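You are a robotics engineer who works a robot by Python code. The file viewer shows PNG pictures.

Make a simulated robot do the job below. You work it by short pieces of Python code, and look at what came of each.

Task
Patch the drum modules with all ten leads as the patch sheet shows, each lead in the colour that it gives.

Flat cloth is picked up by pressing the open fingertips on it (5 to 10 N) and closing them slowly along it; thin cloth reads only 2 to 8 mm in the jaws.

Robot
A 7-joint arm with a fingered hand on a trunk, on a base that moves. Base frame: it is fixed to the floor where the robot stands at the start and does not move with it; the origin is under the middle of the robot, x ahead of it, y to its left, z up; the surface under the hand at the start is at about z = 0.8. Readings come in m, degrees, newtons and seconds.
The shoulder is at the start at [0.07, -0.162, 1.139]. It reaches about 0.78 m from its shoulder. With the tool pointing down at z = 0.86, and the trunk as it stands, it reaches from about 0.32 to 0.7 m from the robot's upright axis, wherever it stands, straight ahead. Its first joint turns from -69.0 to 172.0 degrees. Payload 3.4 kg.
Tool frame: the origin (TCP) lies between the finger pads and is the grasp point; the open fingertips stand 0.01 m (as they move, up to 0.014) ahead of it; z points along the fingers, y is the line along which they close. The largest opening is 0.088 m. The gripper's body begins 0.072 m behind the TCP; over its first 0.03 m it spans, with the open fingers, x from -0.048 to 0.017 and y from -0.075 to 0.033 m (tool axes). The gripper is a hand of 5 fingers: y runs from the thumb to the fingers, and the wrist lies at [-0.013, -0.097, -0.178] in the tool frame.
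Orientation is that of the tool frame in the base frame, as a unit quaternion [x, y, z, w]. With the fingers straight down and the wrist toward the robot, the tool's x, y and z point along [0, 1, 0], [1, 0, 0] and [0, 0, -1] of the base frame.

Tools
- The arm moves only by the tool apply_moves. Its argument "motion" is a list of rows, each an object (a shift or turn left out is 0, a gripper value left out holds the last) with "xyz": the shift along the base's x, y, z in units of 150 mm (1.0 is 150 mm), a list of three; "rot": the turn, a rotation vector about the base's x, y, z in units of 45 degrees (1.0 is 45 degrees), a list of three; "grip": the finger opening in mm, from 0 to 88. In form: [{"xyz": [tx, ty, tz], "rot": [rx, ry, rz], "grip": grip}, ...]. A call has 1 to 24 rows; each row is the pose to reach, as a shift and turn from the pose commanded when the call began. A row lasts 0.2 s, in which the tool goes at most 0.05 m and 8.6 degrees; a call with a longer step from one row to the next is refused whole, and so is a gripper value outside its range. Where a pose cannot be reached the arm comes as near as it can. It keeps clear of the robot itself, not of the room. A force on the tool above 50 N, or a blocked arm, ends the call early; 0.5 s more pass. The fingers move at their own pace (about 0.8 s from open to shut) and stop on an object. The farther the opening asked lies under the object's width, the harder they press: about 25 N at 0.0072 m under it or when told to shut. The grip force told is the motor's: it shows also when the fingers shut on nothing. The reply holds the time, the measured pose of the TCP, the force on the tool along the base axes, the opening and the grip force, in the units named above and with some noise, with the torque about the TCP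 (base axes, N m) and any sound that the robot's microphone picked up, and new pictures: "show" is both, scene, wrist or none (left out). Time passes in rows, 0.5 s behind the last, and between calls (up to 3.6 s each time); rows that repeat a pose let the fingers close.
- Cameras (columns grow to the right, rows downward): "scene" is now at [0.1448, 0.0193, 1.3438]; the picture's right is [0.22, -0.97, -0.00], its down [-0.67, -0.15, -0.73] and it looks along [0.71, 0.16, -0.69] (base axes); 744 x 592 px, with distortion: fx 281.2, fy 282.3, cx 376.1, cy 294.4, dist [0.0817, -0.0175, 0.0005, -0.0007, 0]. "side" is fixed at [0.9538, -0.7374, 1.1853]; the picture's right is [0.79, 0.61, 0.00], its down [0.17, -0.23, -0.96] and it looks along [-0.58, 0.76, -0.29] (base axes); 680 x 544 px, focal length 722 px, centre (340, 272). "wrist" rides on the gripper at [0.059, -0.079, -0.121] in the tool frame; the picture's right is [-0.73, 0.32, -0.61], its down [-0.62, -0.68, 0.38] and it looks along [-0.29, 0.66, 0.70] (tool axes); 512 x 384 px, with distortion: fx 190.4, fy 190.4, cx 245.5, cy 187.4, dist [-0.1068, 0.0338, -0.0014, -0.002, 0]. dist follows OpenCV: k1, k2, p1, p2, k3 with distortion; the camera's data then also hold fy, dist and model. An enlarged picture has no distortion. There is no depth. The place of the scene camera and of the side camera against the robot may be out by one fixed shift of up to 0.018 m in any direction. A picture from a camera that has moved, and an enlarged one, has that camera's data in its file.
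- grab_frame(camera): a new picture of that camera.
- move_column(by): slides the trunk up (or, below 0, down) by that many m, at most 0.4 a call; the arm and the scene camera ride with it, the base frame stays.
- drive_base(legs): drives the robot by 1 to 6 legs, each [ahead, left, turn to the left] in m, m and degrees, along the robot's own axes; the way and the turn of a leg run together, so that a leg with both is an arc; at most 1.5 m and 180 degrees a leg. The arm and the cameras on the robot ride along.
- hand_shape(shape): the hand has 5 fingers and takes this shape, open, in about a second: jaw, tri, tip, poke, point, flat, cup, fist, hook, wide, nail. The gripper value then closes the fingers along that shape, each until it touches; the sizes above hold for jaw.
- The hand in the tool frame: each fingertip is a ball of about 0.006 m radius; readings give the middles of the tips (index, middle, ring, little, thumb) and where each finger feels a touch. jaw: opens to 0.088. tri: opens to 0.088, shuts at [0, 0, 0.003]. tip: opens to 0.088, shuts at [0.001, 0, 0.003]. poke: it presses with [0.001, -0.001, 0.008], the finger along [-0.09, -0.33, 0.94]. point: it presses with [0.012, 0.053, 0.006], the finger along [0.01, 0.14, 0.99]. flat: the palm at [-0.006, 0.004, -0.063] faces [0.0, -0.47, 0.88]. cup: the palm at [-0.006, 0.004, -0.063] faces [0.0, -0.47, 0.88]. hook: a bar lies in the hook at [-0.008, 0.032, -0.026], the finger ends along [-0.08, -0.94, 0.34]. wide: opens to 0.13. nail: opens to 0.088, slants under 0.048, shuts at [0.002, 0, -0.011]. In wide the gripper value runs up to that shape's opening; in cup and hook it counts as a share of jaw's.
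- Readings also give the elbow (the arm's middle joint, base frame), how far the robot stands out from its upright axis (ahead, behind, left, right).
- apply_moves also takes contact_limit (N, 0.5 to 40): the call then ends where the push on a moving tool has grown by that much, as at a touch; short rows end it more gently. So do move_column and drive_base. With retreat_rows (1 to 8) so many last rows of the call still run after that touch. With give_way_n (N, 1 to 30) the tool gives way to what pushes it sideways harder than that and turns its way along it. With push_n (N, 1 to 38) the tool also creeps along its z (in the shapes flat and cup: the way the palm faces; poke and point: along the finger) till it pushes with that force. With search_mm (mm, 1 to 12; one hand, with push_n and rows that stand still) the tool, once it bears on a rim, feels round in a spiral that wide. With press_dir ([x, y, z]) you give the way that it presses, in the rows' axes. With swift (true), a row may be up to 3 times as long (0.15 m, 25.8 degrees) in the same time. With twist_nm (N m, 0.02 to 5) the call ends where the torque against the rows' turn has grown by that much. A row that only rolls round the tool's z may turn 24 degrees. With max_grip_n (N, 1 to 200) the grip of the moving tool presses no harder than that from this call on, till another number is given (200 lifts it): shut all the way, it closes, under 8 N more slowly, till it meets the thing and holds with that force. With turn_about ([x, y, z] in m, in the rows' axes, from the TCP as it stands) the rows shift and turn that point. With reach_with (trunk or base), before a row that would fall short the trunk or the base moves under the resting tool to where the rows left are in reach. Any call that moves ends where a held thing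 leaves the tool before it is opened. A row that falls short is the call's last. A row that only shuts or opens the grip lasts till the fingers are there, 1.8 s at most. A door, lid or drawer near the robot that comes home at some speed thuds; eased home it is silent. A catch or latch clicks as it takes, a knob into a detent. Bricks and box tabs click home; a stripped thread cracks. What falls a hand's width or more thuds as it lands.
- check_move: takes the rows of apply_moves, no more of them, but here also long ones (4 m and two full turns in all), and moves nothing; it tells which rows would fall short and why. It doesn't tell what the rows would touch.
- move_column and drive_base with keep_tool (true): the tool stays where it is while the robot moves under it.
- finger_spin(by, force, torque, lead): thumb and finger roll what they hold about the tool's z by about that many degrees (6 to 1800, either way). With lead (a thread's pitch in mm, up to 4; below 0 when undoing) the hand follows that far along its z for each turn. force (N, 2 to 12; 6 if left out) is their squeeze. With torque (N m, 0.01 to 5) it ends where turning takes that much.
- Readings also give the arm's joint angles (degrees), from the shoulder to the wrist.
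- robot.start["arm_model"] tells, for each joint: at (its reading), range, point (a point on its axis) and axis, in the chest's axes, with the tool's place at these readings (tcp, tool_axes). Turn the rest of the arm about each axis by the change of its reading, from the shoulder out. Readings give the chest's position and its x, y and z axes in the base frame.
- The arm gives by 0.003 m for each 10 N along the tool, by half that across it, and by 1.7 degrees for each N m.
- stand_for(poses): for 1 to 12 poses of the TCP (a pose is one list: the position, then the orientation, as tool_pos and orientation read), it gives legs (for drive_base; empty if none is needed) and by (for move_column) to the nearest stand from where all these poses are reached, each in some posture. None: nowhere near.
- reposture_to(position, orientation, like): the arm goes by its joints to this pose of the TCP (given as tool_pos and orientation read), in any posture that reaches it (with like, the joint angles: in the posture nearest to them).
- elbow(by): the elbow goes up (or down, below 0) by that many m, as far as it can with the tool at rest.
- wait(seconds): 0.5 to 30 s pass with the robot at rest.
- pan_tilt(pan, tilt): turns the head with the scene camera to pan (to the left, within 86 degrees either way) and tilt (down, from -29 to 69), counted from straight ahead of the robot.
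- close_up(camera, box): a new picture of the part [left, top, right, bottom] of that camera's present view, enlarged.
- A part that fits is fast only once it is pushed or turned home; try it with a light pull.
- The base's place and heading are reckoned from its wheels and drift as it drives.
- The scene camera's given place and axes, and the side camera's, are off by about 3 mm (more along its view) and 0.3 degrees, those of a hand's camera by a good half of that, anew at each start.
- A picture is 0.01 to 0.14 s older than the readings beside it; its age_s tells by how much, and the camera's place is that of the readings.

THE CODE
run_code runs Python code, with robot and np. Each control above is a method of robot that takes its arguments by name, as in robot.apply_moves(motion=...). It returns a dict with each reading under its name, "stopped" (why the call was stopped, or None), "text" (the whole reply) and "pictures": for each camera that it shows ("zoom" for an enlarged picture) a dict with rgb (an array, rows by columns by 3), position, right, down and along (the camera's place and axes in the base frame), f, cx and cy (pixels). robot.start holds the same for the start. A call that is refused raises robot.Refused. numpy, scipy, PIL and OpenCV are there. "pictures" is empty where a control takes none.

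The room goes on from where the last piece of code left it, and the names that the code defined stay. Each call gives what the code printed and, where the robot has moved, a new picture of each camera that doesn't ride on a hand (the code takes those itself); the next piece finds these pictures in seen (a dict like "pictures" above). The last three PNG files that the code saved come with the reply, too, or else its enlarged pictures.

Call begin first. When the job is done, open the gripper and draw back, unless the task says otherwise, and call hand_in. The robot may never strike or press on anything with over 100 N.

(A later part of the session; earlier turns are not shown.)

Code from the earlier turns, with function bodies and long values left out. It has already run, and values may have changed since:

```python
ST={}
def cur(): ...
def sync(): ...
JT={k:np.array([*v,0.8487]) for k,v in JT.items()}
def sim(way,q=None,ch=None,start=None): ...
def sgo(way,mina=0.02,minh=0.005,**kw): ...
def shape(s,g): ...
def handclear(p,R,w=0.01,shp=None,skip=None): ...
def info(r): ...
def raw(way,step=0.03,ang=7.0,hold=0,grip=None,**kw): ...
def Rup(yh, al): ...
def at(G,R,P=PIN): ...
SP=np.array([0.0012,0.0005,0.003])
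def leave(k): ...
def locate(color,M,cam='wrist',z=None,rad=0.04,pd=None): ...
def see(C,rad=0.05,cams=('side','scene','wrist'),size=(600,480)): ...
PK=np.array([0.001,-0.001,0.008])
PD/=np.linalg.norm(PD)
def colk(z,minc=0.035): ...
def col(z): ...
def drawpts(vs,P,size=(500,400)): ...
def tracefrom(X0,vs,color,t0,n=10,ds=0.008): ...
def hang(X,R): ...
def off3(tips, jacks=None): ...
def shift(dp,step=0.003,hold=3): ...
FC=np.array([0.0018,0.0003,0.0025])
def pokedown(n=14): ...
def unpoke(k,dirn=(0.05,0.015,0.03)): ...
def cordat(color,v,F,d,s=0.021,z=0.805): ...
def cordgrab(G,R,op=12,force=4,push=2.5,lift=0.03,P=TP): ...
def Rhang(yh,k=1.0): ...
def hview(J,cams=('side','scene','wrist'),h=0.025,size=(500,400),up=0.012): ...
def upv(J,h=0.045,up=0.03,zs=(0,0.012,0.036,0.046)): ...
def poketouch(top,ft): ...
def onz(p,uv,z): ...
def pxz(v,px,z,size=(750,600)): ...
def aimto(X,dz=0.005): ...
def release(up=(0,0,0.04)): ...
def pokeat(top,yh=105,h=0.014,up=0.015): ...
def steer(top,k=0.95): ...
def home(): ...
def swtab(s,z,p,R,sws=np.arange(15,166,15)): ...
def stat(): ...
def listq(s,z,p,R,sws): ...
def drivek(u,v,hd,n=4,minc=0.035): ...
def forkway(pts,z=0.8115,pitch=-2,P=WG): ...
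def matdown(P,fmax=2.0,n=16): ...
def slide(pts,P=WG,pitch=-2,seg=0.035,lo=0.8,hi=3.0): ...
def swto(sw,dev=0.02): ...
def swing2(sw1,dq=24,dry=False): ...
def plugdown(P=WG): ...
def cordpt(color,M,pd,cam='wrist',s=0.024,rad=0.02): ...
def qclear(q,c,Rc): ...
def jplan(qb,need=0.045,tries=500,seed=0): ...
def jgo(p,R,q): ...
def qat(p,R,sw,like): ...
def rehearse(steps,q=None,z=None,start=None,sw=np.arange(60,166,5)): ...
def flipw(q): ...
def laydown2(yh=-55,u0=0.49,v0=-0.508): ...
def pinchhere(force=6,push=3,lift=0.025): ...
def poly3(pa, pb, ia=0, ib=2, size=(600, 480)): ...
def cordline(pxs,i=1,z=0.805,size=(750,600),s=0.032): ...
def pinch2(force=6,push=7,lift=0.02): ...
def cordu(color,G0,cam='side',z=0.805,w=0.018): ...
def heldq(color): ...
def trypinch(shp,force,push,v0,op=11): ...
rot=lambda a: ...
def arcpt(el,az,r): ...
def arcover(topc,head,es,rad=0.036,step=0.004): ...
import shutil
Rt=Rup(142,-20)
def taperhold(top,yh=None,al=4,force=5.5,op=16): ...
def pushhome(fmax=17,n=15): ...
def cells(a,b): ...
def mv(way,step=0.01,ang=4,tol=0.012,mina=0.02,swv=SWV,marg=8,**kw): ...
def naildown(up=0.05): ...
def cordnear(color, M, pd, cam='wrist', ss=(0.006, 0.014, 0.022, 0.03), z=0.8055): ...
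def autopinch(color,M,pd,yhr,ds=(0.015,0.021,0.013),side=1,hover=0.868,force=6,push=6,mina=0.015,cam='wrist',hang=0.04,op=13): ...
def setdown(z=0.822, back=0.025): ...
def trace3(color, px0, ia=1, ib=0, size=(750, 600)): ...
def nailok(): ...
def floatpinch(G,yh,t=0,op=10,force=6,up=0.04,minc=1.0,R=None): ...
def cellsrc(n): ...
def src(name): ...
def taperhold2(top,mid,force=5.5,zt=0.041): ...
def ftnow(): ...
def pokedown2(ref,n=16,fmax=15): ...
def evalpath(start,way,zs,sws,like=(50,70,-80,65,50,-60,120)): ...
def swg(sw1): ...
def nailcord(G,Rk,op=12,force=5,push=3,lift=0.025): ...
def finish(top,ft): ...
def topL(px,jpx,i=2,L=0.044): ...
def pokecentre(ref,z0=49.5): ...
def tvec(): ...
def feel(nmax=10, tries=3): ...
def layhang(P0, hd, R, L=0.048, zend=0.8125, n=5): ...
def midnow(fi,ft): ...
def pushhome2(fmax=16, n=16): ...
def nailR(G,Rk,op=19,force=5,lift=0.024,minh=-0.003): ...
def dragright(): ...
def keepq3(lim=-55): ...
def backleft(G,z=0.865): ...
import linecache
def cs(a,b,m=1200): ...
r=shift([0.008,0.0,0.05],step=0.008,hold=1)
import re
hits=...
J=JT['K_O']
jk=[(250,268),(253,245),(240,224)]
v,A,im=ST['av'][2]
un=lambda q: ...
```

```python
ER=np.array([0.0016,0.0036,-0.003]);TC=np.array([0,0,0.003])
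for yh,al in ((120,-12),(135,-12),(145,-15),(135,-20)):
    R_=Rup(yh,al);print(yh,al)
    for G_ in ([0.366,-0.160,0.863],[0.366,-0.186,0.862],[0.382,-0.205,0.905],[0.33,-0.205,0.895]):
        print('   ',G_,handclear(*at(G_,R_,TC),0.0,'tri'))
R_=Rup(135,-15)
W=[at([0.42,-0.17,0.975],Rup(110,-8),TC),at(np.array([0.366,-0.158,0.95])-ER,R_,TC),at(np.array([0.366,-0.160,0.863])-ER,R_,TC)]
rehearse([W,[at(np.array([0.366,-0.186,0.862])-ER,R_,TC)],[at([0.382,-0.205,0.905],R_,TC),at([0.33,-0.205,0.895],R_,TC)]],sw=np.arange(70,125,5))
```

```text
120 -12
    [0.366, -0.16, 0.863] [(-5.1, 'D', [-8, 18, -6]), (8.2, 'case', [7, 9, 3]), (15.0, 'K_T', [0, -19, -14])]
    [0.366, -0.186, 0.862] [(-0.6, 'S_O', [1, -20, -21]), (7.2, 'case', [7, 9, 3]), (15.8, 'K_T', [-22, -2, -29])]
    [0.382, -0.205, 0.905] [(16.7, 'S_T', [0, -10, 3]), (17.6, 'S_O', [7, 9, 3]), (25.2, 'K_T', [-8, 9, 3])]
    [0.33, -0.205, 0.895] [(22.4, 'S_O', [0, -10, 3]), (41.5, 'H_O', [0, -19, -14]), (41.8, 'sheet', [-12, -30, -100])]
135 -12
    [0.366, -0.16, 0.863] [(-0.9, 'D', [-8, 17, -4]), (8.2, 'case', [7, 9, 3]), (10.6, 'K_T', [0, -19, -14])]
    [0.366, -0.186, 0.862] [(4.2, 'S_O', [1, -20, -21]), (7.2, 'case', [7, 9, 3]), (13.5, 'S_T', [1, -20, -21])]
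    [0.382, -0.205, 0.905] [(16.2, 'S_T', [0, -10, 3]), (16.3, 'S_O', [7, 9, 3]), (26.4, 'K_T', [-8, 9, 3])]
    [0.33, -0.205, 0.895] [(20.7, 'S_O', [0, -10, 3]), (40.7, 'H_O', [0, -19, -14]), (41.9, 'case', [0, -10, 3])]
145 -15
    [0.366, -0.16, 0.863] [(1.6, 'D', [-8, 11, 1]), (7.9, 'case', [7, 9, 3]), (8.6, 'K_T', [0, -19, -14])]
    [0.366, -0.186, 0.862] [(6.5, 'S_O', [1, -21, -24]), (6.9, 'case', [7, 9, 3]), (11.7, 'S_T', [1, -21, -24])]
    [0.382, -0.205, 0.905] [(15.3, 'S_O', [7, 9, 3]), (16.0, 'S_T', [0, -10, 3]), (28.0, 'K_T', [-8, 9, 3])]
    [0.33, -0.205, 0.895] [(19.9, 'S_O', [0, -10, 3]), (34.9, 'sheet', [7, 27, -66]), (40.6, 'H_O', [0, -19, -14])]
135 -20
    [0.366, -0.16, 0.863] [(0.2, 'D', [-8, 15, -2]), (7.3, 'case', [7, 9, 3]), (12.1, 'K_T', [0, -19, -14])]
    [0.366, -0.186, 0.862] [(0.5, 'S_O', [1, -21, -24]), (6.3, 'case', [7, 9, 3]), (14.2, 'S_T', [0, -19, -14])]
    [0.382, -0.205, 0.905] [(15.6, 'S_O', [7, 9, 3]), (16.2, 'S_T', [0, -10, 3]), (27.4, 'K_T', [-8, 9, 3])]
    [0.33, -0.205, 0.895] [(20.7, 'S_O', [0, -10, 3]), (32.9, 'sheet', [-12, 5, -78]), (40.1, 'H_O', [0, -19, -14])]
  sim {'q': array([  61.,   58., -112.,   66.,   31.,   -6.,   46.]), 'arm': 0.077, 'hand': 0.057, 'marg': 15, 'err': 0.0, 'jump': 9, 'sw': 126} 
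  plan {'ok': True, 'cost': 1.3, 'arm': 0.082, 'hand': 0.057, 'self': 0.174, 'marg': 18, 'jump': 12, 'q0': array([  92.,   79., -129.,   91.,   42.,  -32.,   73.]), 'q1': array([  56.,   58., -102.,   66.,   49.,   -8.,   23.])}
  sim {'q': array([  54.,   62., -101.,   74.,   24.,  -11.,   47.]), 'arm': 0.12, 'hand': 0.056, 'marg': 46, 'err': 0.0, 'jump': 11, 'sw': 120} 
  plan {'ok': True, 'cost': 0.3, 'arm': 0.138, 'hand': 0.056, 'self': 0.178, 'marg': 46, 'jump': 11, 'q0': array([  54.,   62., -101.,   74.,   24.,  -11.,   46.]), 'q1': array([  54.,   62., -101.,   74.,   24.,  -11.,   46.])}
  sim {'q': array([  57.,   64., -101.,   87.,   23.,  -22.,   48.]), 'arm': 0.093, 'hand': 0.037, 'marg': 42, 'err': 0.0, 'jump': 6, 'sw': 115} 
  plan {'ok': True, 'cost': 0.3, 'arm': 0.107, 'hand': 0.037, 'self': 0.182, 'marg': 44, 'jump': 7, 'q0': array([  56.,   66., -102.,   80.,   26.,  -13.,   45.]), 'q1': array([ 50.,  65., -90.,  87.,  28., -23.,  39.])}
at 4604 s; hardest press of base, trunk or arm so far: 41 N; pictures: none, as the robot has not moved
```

```python
print(FC)
for yh,al in ((135,-12),(150,-15),(160,-15),(150,-22)):
    R_=Rup(yh,al);print(yh,al)
    for G_ in ([0.362,-0.167,0.863],[0.362,-0.196,0.861],[0.335,-0.165,0.85],[0.335,-0.22,0.845]):
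        print('   ',G_,handclear(*at(np.array(G_)+R_@[0,-0.007,0],R_,TC),0.0,'tip'))
shape('poke',30);print(np.round(np.array(ST['r']['fingertips'])*1e3))
see(cur()[0]+[0,0,0.02],0.05)
```

```text
[0.0018 0.0003 0.0025]
135 -12
    [0.362, -0.167, 0.863] [(8.4, 'D', [-26, 21, -27]), (9.0, 'case', [0, -10, 3]), (13.1, 'K_T', [0, -14, -6])]
    [0.362, -0.196, 0.861] [(-1.1, 'S_O', [0, -13, -3]), (7.0, 'case', [0, -10, 3]), (9.1, 'S_T', [0, -19, -14])]
    [0.335, -0.165, 0.85] [(-4.0, 'case', [0, -10, 3]), (9.8, 'D', [-38, 12, -36]), (10.2, 'S_O', [3, -26, -41])]
    [0.335, -0.22, 0.845] [(-7.0, 'case', [0, -10, 3]), (1.0, 'H_O', [3, -26, -41]), (1.7, 'S_O', [-33, -3, -36])]
150 -15
    [0.362, -0.167, 0.863] [(7.9, 'K_T', [0, -19, -14]), (9.0, 'case', [0, -10, 3]), (10.6, 'D', [-26, 21, -27])]
    [0.362, -0.196, 0.861] [(3.4, 'S_O', [0, -13, -3]), (5.0, 'S_T', [0, -19, -14]), (7.0, 'case', [0, -10, 3])]
    [0.335, -0.165, 0.85] [(-4.0, 'case', [0, -10, 3]), (9.2, 'S_O', [3, -26, -41]), (13.5, 'D', [-34, 0, -36])]
    [0.335, -0.22, 0.845] [(-7.0, 'case', [0, -10, 3]), (-3.5, 'H_O', [3, -26, -41]), (5.8, 'S_O', [-22, -2, -29])]
160 -15
    [0.362, -0.167, 0.863] [(4.1, 'K_T', [0, -19, -14]), (9.0, 'case', [0, -10, 3]), (12.2, 'D', [-26, 21, -27])]
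    [0.362, -0.196, 0.861] [(2.4, 'S_T', [1, -20, -21]), (6.3, 'S_O', [0, -11, 0]), (7.0, 'case', [0, -10, 3])]
    [0.335, -0.165, 0.85] [(-4.0, 'case', [0, -10, 3]), (11.7, 'S_O', [3, -26, -41]), (13.2, 'D', [-33, -3, -36])]
    [0.335, -0.22, 0.845] [(-7.0, 'case', [0, -10, 3]), (-2.8, 'H_O', [3, -26, -41]), (5.8, 'S_O', [0, -11, 0])]
150 -22
    [0.362, -0.167, 0.863] [(9.0, 'case', [0, -10, 3]), (9.1, 'K_T', [0, -16, -8]), (14.5, 'D', [-26, 21, -27])]
    [0.362, -0.196, 0.861] [(2.8, 'S_O', [0, -14, -6]), (5.6, 'S_T', [0, -19, -14]), (7.0, 'case', [0, -10, 3])]
    [0.335, -0.165, 0.85] [(-4.0, 'case', [0, -10, 3]), (5.9, 'S_O', [3, -26, -41]), (19.4, 'D', [-34, 0, -36])]
    [0.335, -0.22, 0.845] [(-7.0, 'case', [0, -10, 3]), (-3.9, 'H_O', [3, -26, -41]), (8.1, 'S_O', [-22, -2, -29])]
[[  2.   1.   2.]
 [ -7.  -3. -39.]
 [-21.  -5. -46.]
 [-31.  -8. -53.]
 [  5.  -3. -35.]]
at 4612 s; hardest press of base, trunk or arm so far: 41 N; pictures: scene, side, a.png
```

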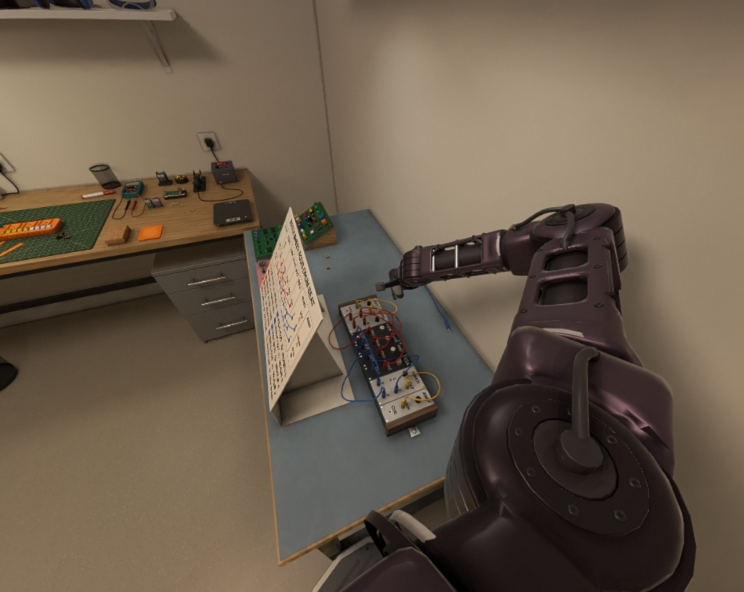

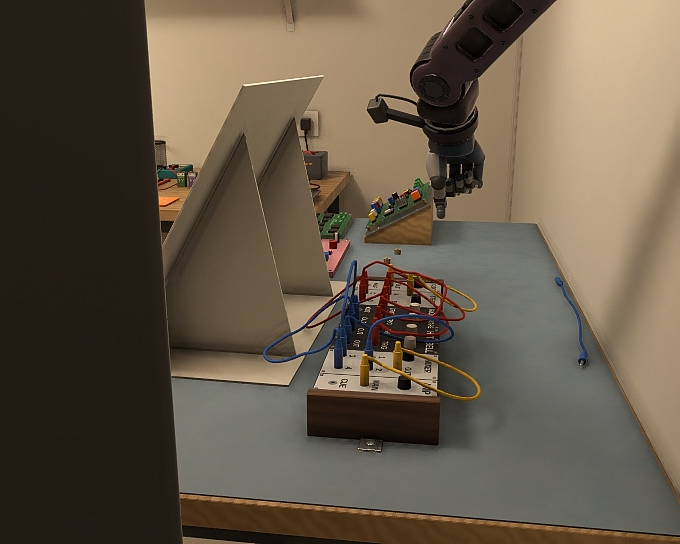

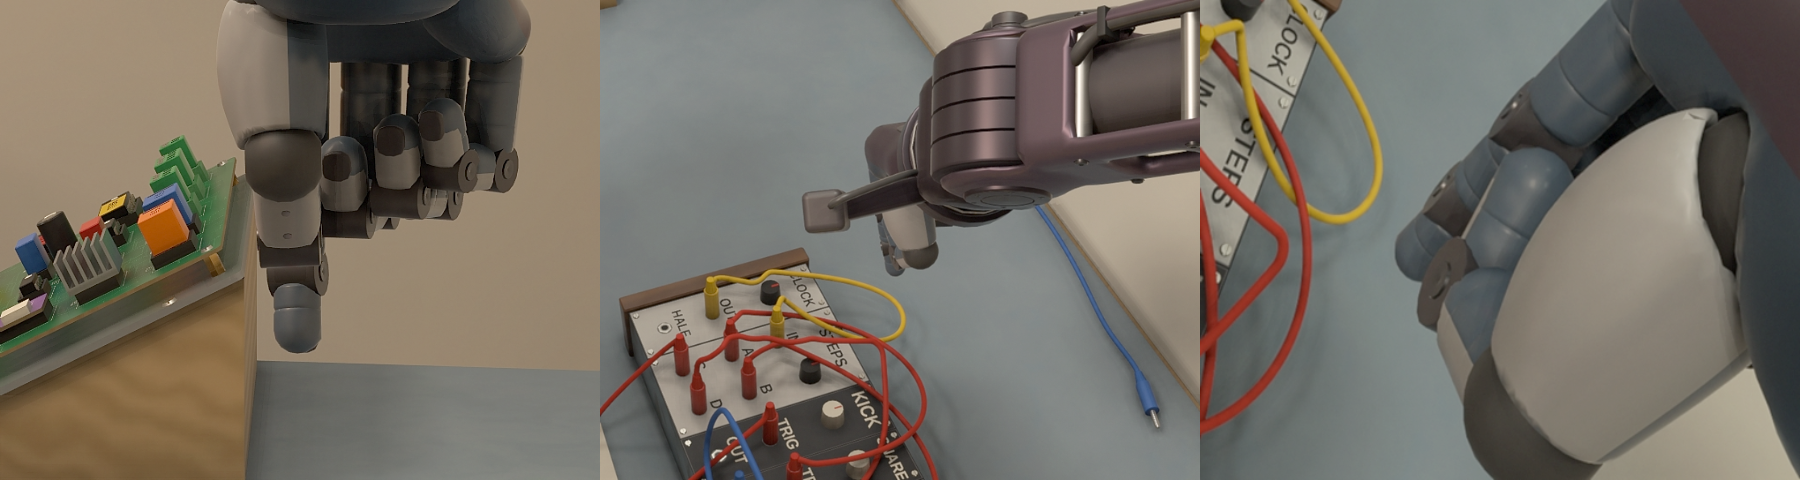

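```python
R_=Rup(138,-14);sw_=np.arange(85,130,5)
mv([at([0.43,-0.19,0.98],Rup(110,-8),FC),at(np.array([0.382,-0.199,0.96])-ER,R_,FC)],swv=sw_,step=0.012);stat()
W=[at(np.array([0.381,-0.199,0.898])-ER,R_,FC)];sgo(W,step=0.006,quiet=True,contact_limit=3);info(ST['r'])
W=[at(np.array([0.35,-0.20,0.896])-ER,R_,FC),at(np.array([0.328,-0.203,0.886])-ER,R_,FC),at(np.array([0.318,-0.207,0.875])-ER,R_,FC)];print(sim(W))
r=raw(W,step=0.004,hold=1,contact_limit=3);info(r);stat()
hview(J,h=0.08,up=0.03)
```

```text
z 1.332 sw 122 clear [0.096 0.098] [86, 75, -126, 93, 50, -15, 24] [ 0.382 -0.202  0.963]
w 0.0000 g 0.1 F [-0.5  0.4  0.1] tips [[2.0, 1.0, 2.1], [5.1, -3.2, -34.6]] touch [None, None]  
{'q': array([  55.,   63., -100.,   84.,   23.,  -19.,   46.]), 'arm': 0.091, 'hand': 0.023, 'marg': 39, 'err': 0.0, 'jump': 4, 'sw': 115}
w 0.0000 g 0.0 F [ 0.5 -0.4  0.4] tips [[2.0, 1.0, 2.1], [5.1, -3.2, -34.6]] touch [None, None]  
z 1.332 sw 115 clear [0.089 0.022] [55, 62, -100, 84, 24, -19, 45] [ 0.319 -0.209  0.877]
side [249 288] scene [254 257] wrist [179 195]
at 4623 s; hardest press of base, trunk or arm so far: 41 N; pictures: scene, side, a.png
```

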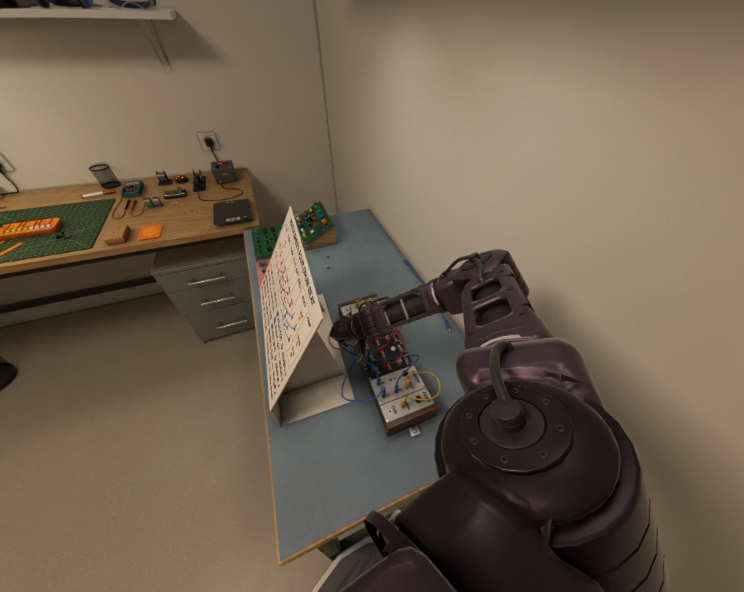

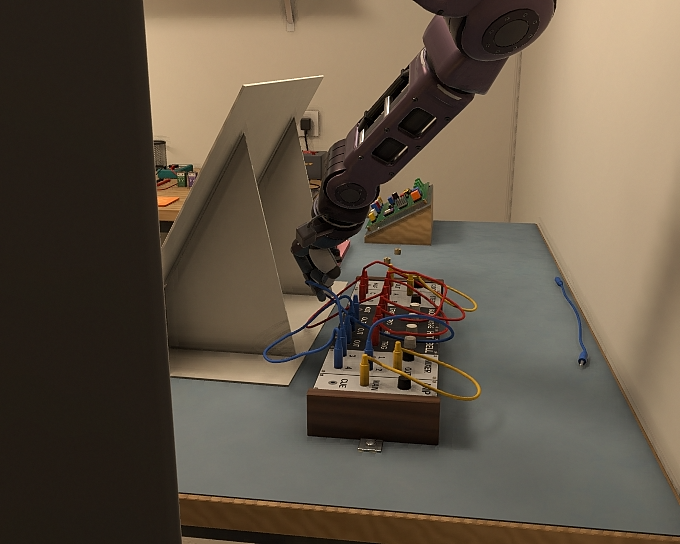

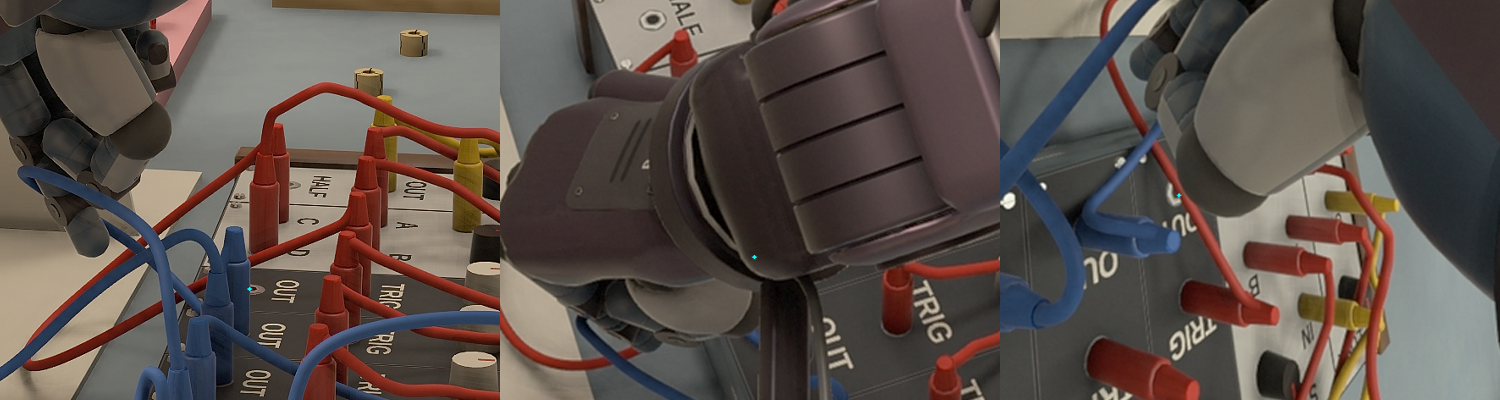

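```python
W=[at(np.array([0.324,-0.207,0.905])-ER,R_,FC),at(np.array([0.335,-0.20,0.94])-ER,R_,FC),at(np.array([0.364,-0.166,0.935])-ER,R_,FC)]
r=raw(W,step=0.005,hold=2,contact_limit=3);info(r);hview(J,h=0.07,up=0.03);shutil.copy('a.png','b.png')
assert not r['stopped']
r=raw([at(np.array([0.365,-0.166,0.8645])-ER,R_,FC)],step=0.004,hold=1,contact_limit=2.5);info(r);hview(J,h=0.04,up=0.02)
```

```text
Traceback (most recent call last):
  File "code794", line 2, in <module>
    r=raw(W,step=0.005,hold=2,contact_limit=3);info(r);hview(J,h=0.07,up=0.03);shutil.copy('a.png','b.png')
  File "code63", line 3, in raw
    p0,R0=ST['cmd'];rows=mkrows(way,p0,R0,step,ang,hold);assert len(rows)<=24,len(rows)
                                                                ^^^^^^^^^^^^^
AssertionError: 26
at 4623 s; hardest press of base, trunk or arm so far: 41 N; pictures: none, as the robot has not moved
```

```python
r=raw(W,step=0.0065,hold=2,contact_limit=3);info(r);hview(J,h=0.07,up=0.03);shutil.copy('a.png','b.png')
assert not r['stopped']
r=raw([at(np.array([0.365,-0.166,0.8645])-ER,R_,FC)],step=0.004,hold=1,contact_limit=2.5);info(r);hview(J,h=0.04,up=0.02)
```

```text
w 0.0000 g 0.1 F [0.  0.6 0.2] tips [[2.0, 1.0, 2.1], [5.1, -3.2, -34.6]] touch [None, None]  
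side [249 301] scene [255 265] wrist [193 207] 
w 0.0000 g 0.1 F [ 0.2 -1.1  1.4] tips [[2.0, 1.0, 2.1], [5.1, -3.2, -34.6]] touch [None, None]  stopped in row 19: the force on the tool changed by as much as was asked; the commanded pose now lies on the row's line, as far along as the tool got
side [249 318] scene [255 275] wrist [166 211]
at 4632 s; hardest press of base, trunk or arm so far: 41 N; pictures: scene, side, b.png, a.png
```

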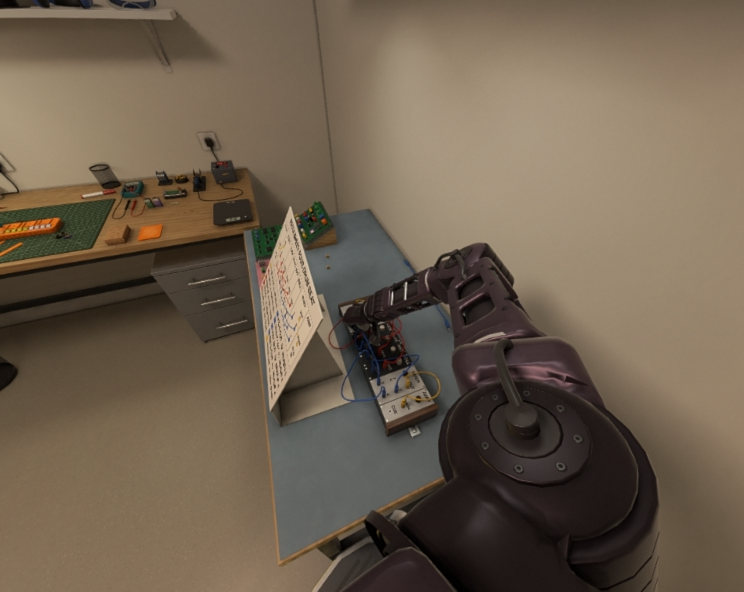

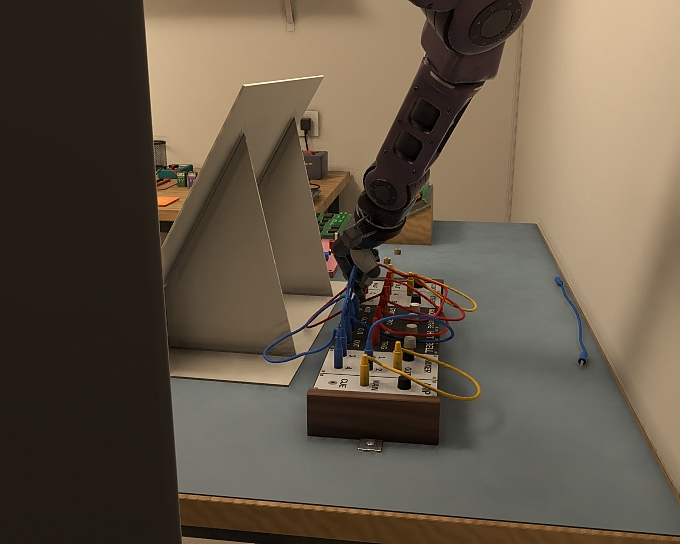

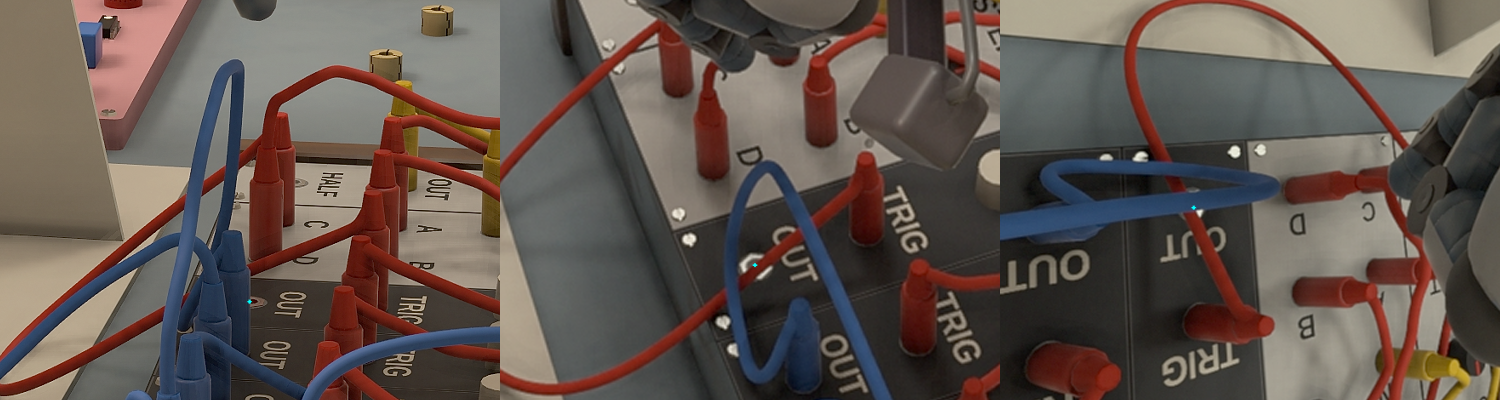

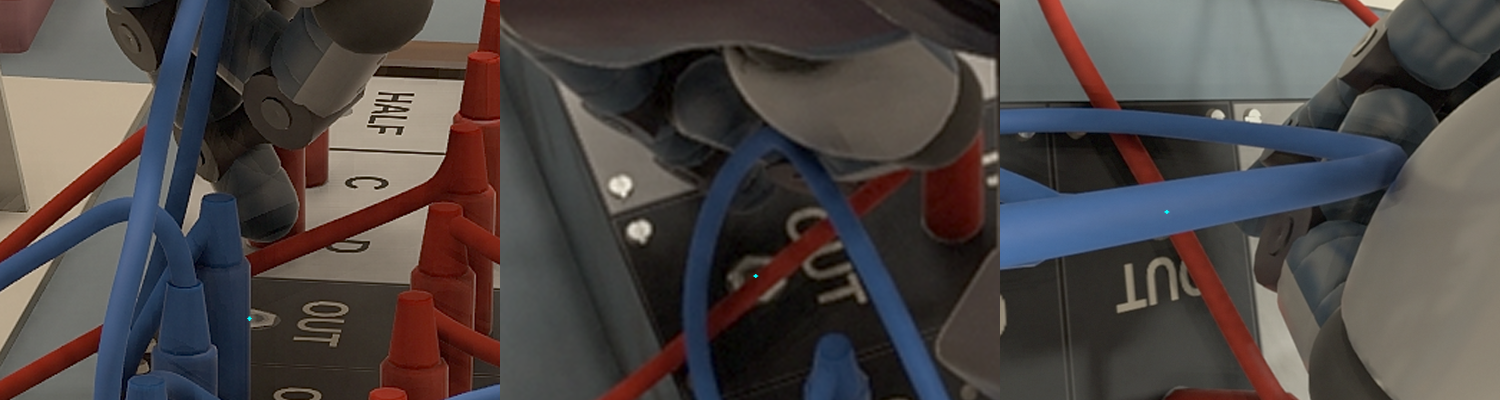

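```python
p,R=cur();print(p+R@FC+ER)
W=[at(np.array([0.364,-0.175,0.866])-ER,R_,FC),at(np.array([0.361,-0.198,0.863])-ER,R_,FC)]
r=raw(W,step=0.003,hold=3,contact_limit=3);info(r);p,R=cur();print(p+R@FC+ER);hview(J,h=0.05,up=0.02);shutil.copy('a.png','b.png')
r=raw([at(np.array([0.366,-0.178,0.872])-ER,R_,FC),at(np.array([0.368,-0.170,0.895])-ER,R_,FC),at(np.array([0.374,-0.168,0.935])-ER,R_,FC)],step=0.005,hold=2,contact_limit=3);info(r);hview(J,h=0.06,up=0.02)
```

```text
[ 0.3656 -0.1654  0.863 ]
w 0.0000 g 0.1 F [1.2 0.2 0.9] tips [[1.8, -2.3, 2.4], [5.3, -3.1, -33.5]] touch [None, [5.2, -16.2, -16.9]]  
[ 0.3608 -0.1967  0.8638]
side [249 294] scene [254 260] wrist [175 208] 
w 0.0000 g 0.0 F [-1.2  0.6 -0.1] tips [[2.9, -1.4, 1.6], [5.0, -3.0, -35.4]] touch [None, None]  
side [249 279] scene [254 250] wrist [205 208]
at 4640 s; hardest press of base, trunk or arm so far: 41 N; pictures: scene, side, b.png, a.png
```

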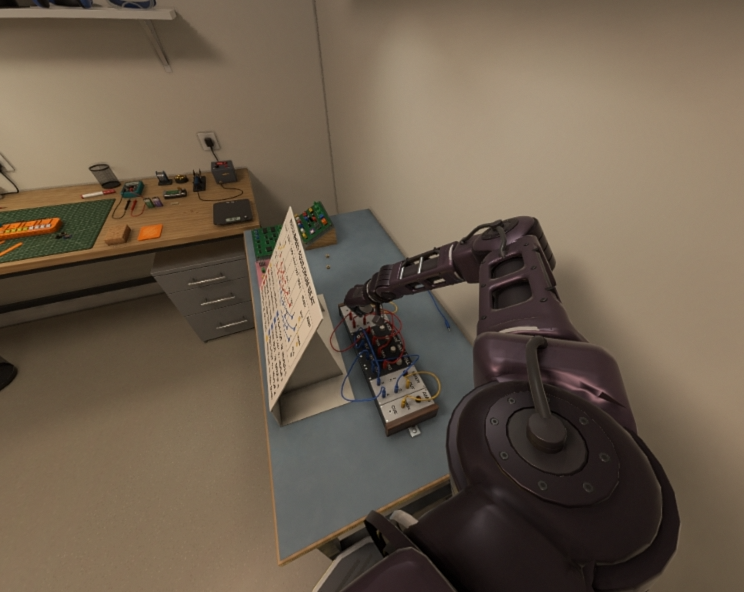

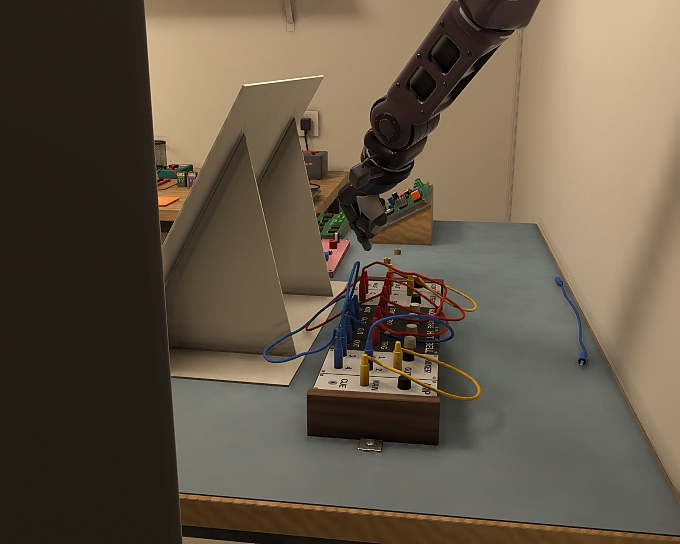

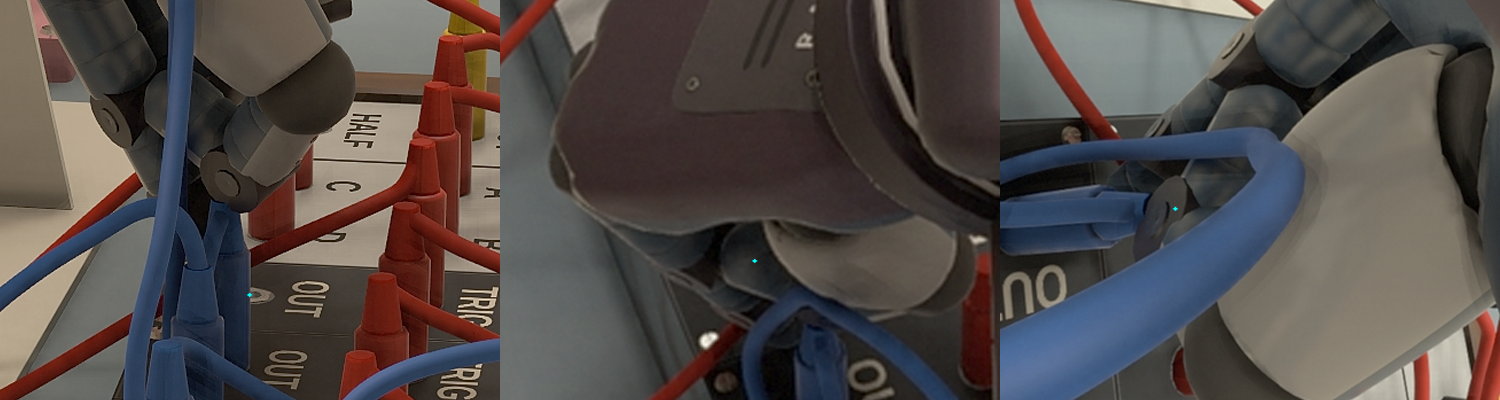

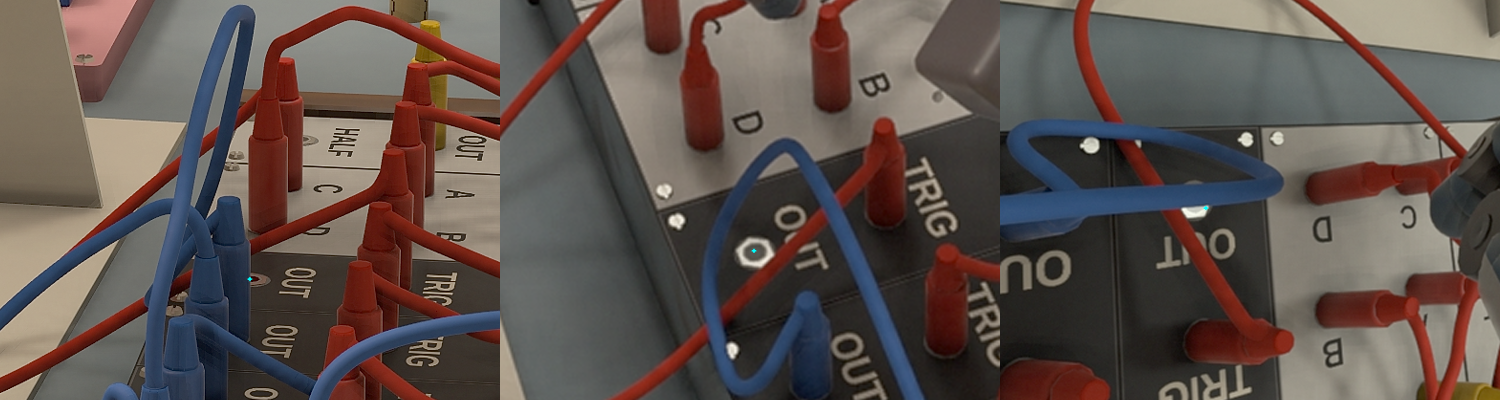

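```python
sw_=np.arange(100,135,5)
W=[at([0.41,-0.175,0.985],Rup(115,-8),FC),at([0.48,-0.19,0.985],Rup(85,0),FC),at([0.56,-0.21,0.94],Rup(50,0),FC),at([0.59,-0.225,0.89],Rup(26,0),FC)]
mv(W,step=0.012,swv=sw_);stat();swg(126);colk(1.27);stat()
shape('point',30);tp=np.array(ST['r']['fingertips']);print(np.round(tp*1e3))
see([0.65,-0.19,0.807],0.06)
```

```text
z 1.336 sw 127 clear [0.099 0.067] [53, 72, -101, 70, 46, -52, 120] [ 0.591 -0.227  0.892]
z 1.276 sw 120 clear [0.074 0.067] [61, 80, -99, 82, 47, -60, 115] [ 0.591 -0.228  0.893]
[[ 11.  50.   2.]
 [ -9.  -6. -48.]
 [-22.  -8. -53.]
 [-30.  -8. -56.]
 [ 15.  26. -23.]]
at 4655 s; hardest press of base, trunk or arm so far: 41 N; pictures: scene, side, a.png
```

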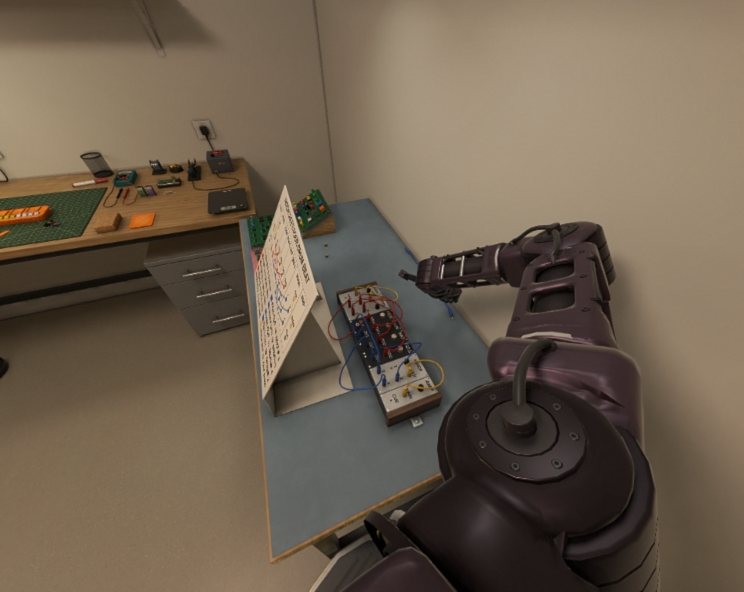

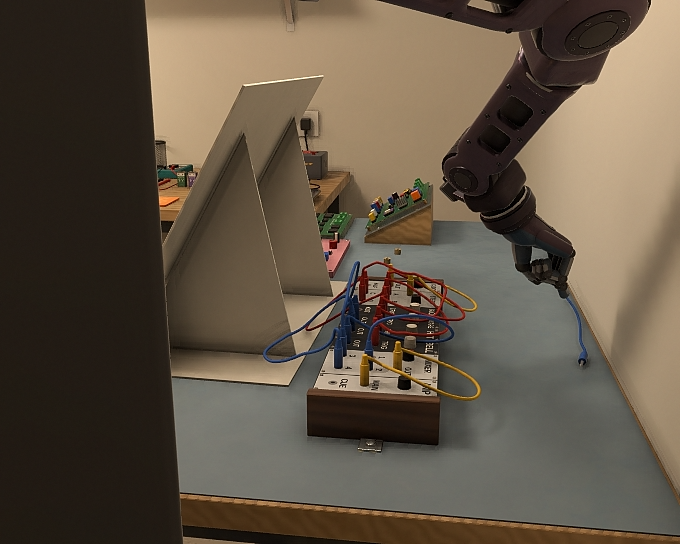

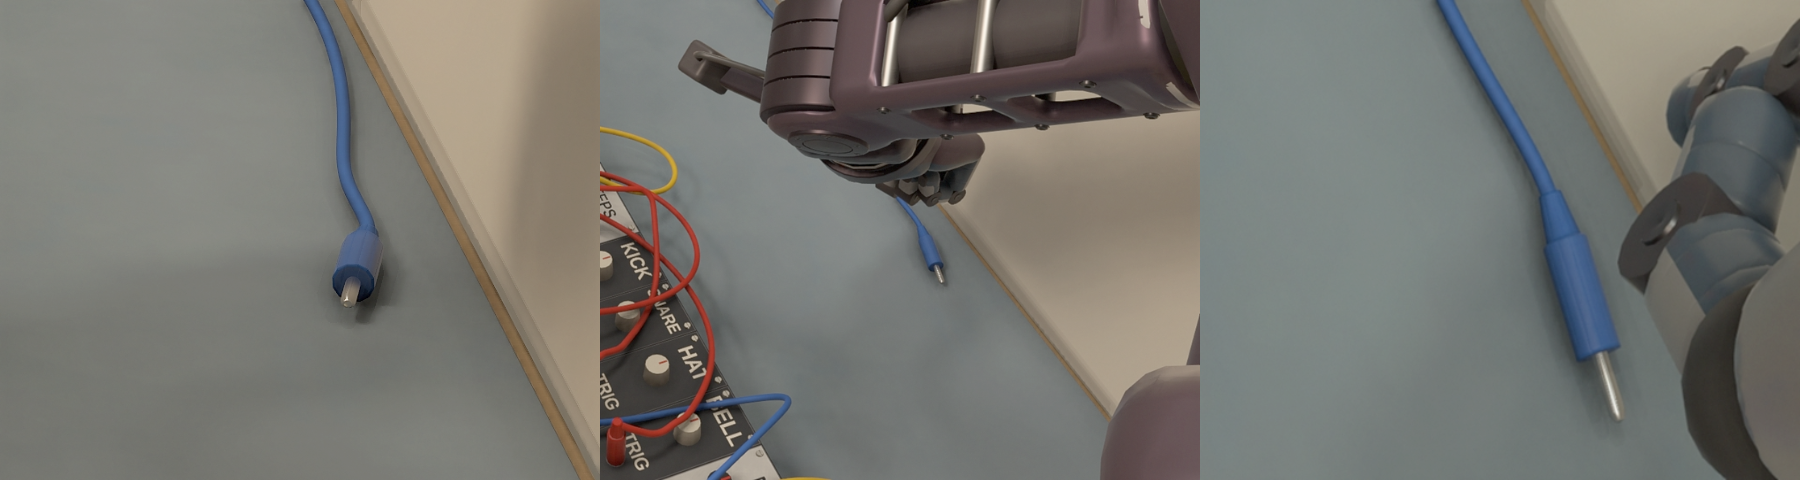

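```python
from scipy.spatial.transform import Rotation as _Rot
PTT=np.array([0.011,0.050,0.002]);Rr=Rup(24,0)@_Rot.from_rotvec([np.radians(-7),0,0]).as_matrix();print(Rr[:,2])
F,d,e,v=locate('b',np.array([0.661,-0.203,0.807]),'wrist',pd=258,rad=0.03)
W=[at([0.672,-0.196,0.86],Rr,PTT),at([0.677,-0.196,0.83],Rr,PTT)];s=sim(W+[at([0.677,-0.196,0.808],Rr,PTT),at([0.625,-0.21,0.811],Rr,PTT)]);print(s)
assert s['err']<0.001 and s['arm']>0.03
sgo(W,step=0.007,ang=3,quiet=True,hold=2,contact_limit=3,minh=-0.002);stat();see([0.67,-0.196,0.82],0.04)
```

```text
[ 0.1113  0.0496 -0.9925]
plug mid [ 0.6601 -0.2073  0.807 ] ang -105.5 err 0.22
{'q': array([  50.,   67., -104.,   70.,   37.,  -57.,  134.]), 'arm': 0.071, 'hand': 0.029, 'marg': 24, 'err': 0.0, 'jump': 8, 'sw': 131}
z 1.276 sw 132 clear [0.1  0.03] [50, 71, -102, 63, 41, -50, 125] [ 0.636 -0.229  0.825]
at 4659 s; hardest press of base, trunk or arm so far: 41 N; pictures: scene, side, a.png
```

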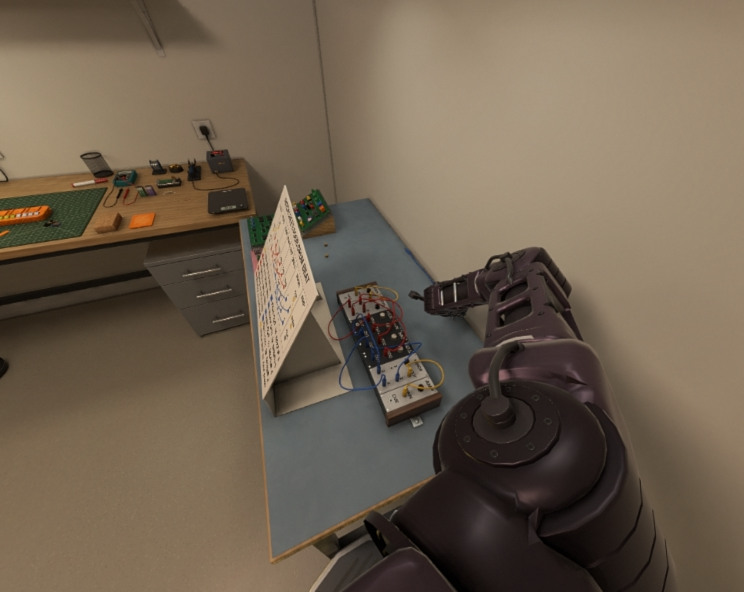

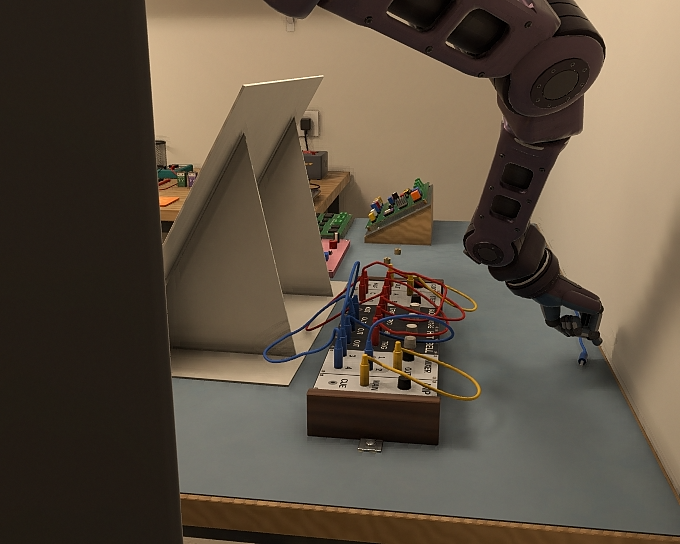

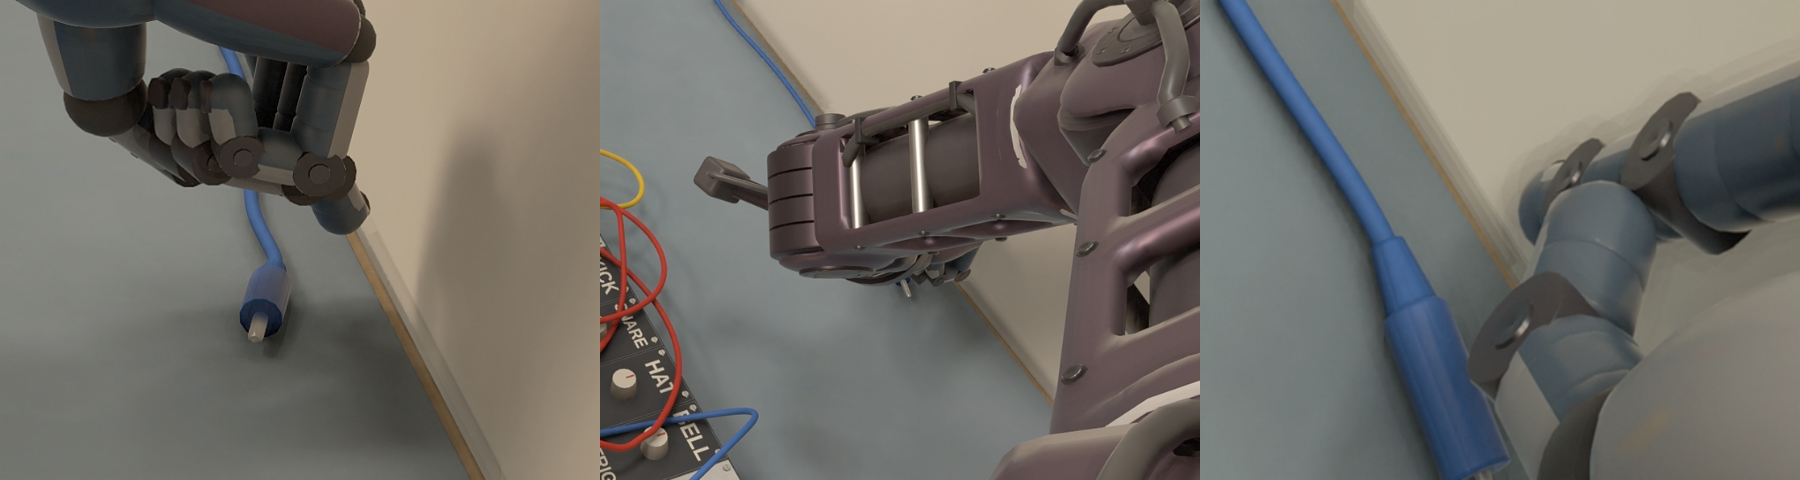

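```python
r=raw([at([0.6765,-0.199,0.818],Rr,PTT)],step=0.003,hold=0,contact_limit=2)
r=raw([at([0.6765,-0.199,0.805],Rr,PTT)],step=0.001,hold=1,contact_limit=2);info(r);X=cur()[0]+Rr@PTT;print(X)
zt=X[2]+0.0012
assert X[2]<0.816
r=raw([at([0.6765,-0.199,zt],Rr,PTT),at([0.655,-0.199,zt],Rr,PTT),at([0.633,-0.203,zt],Rr,PTT)],step=0.003,hold=1,contact_limit=3);info(r)
see([0.63,-0.2,0.81],0.05,cams=('side','wrist'));shutil.copy('a.png','b.png')
shift([0.002,0,0.05],step=0.008,hold=1);see([0.63,-0.19,0.81],0.06)
```

```text
w 0.0806 g 0.1 F [-0.1  0.6  1. ] tips [[12.3, 52.9, -1.3], [15.4, 26.1, -22.9]] touch [None, None]  stopped in row 12: the force on the tool changed by as much as was asked; the commanded pose now lies on the row's line, as far along as the tool got
[ 0.6756 -0.1991  0.8081]
w 0.0003 g 0.1 F [ 1.1 -1.   0.3] tips [[11.9, 52.6, 0.2], [15.4, 26.1, -22.9]] touch [None, None]
at 4670 s; hardest press of base, trunk or arm so far: 41 N; pictures: scene, side, b.png, a.png
```

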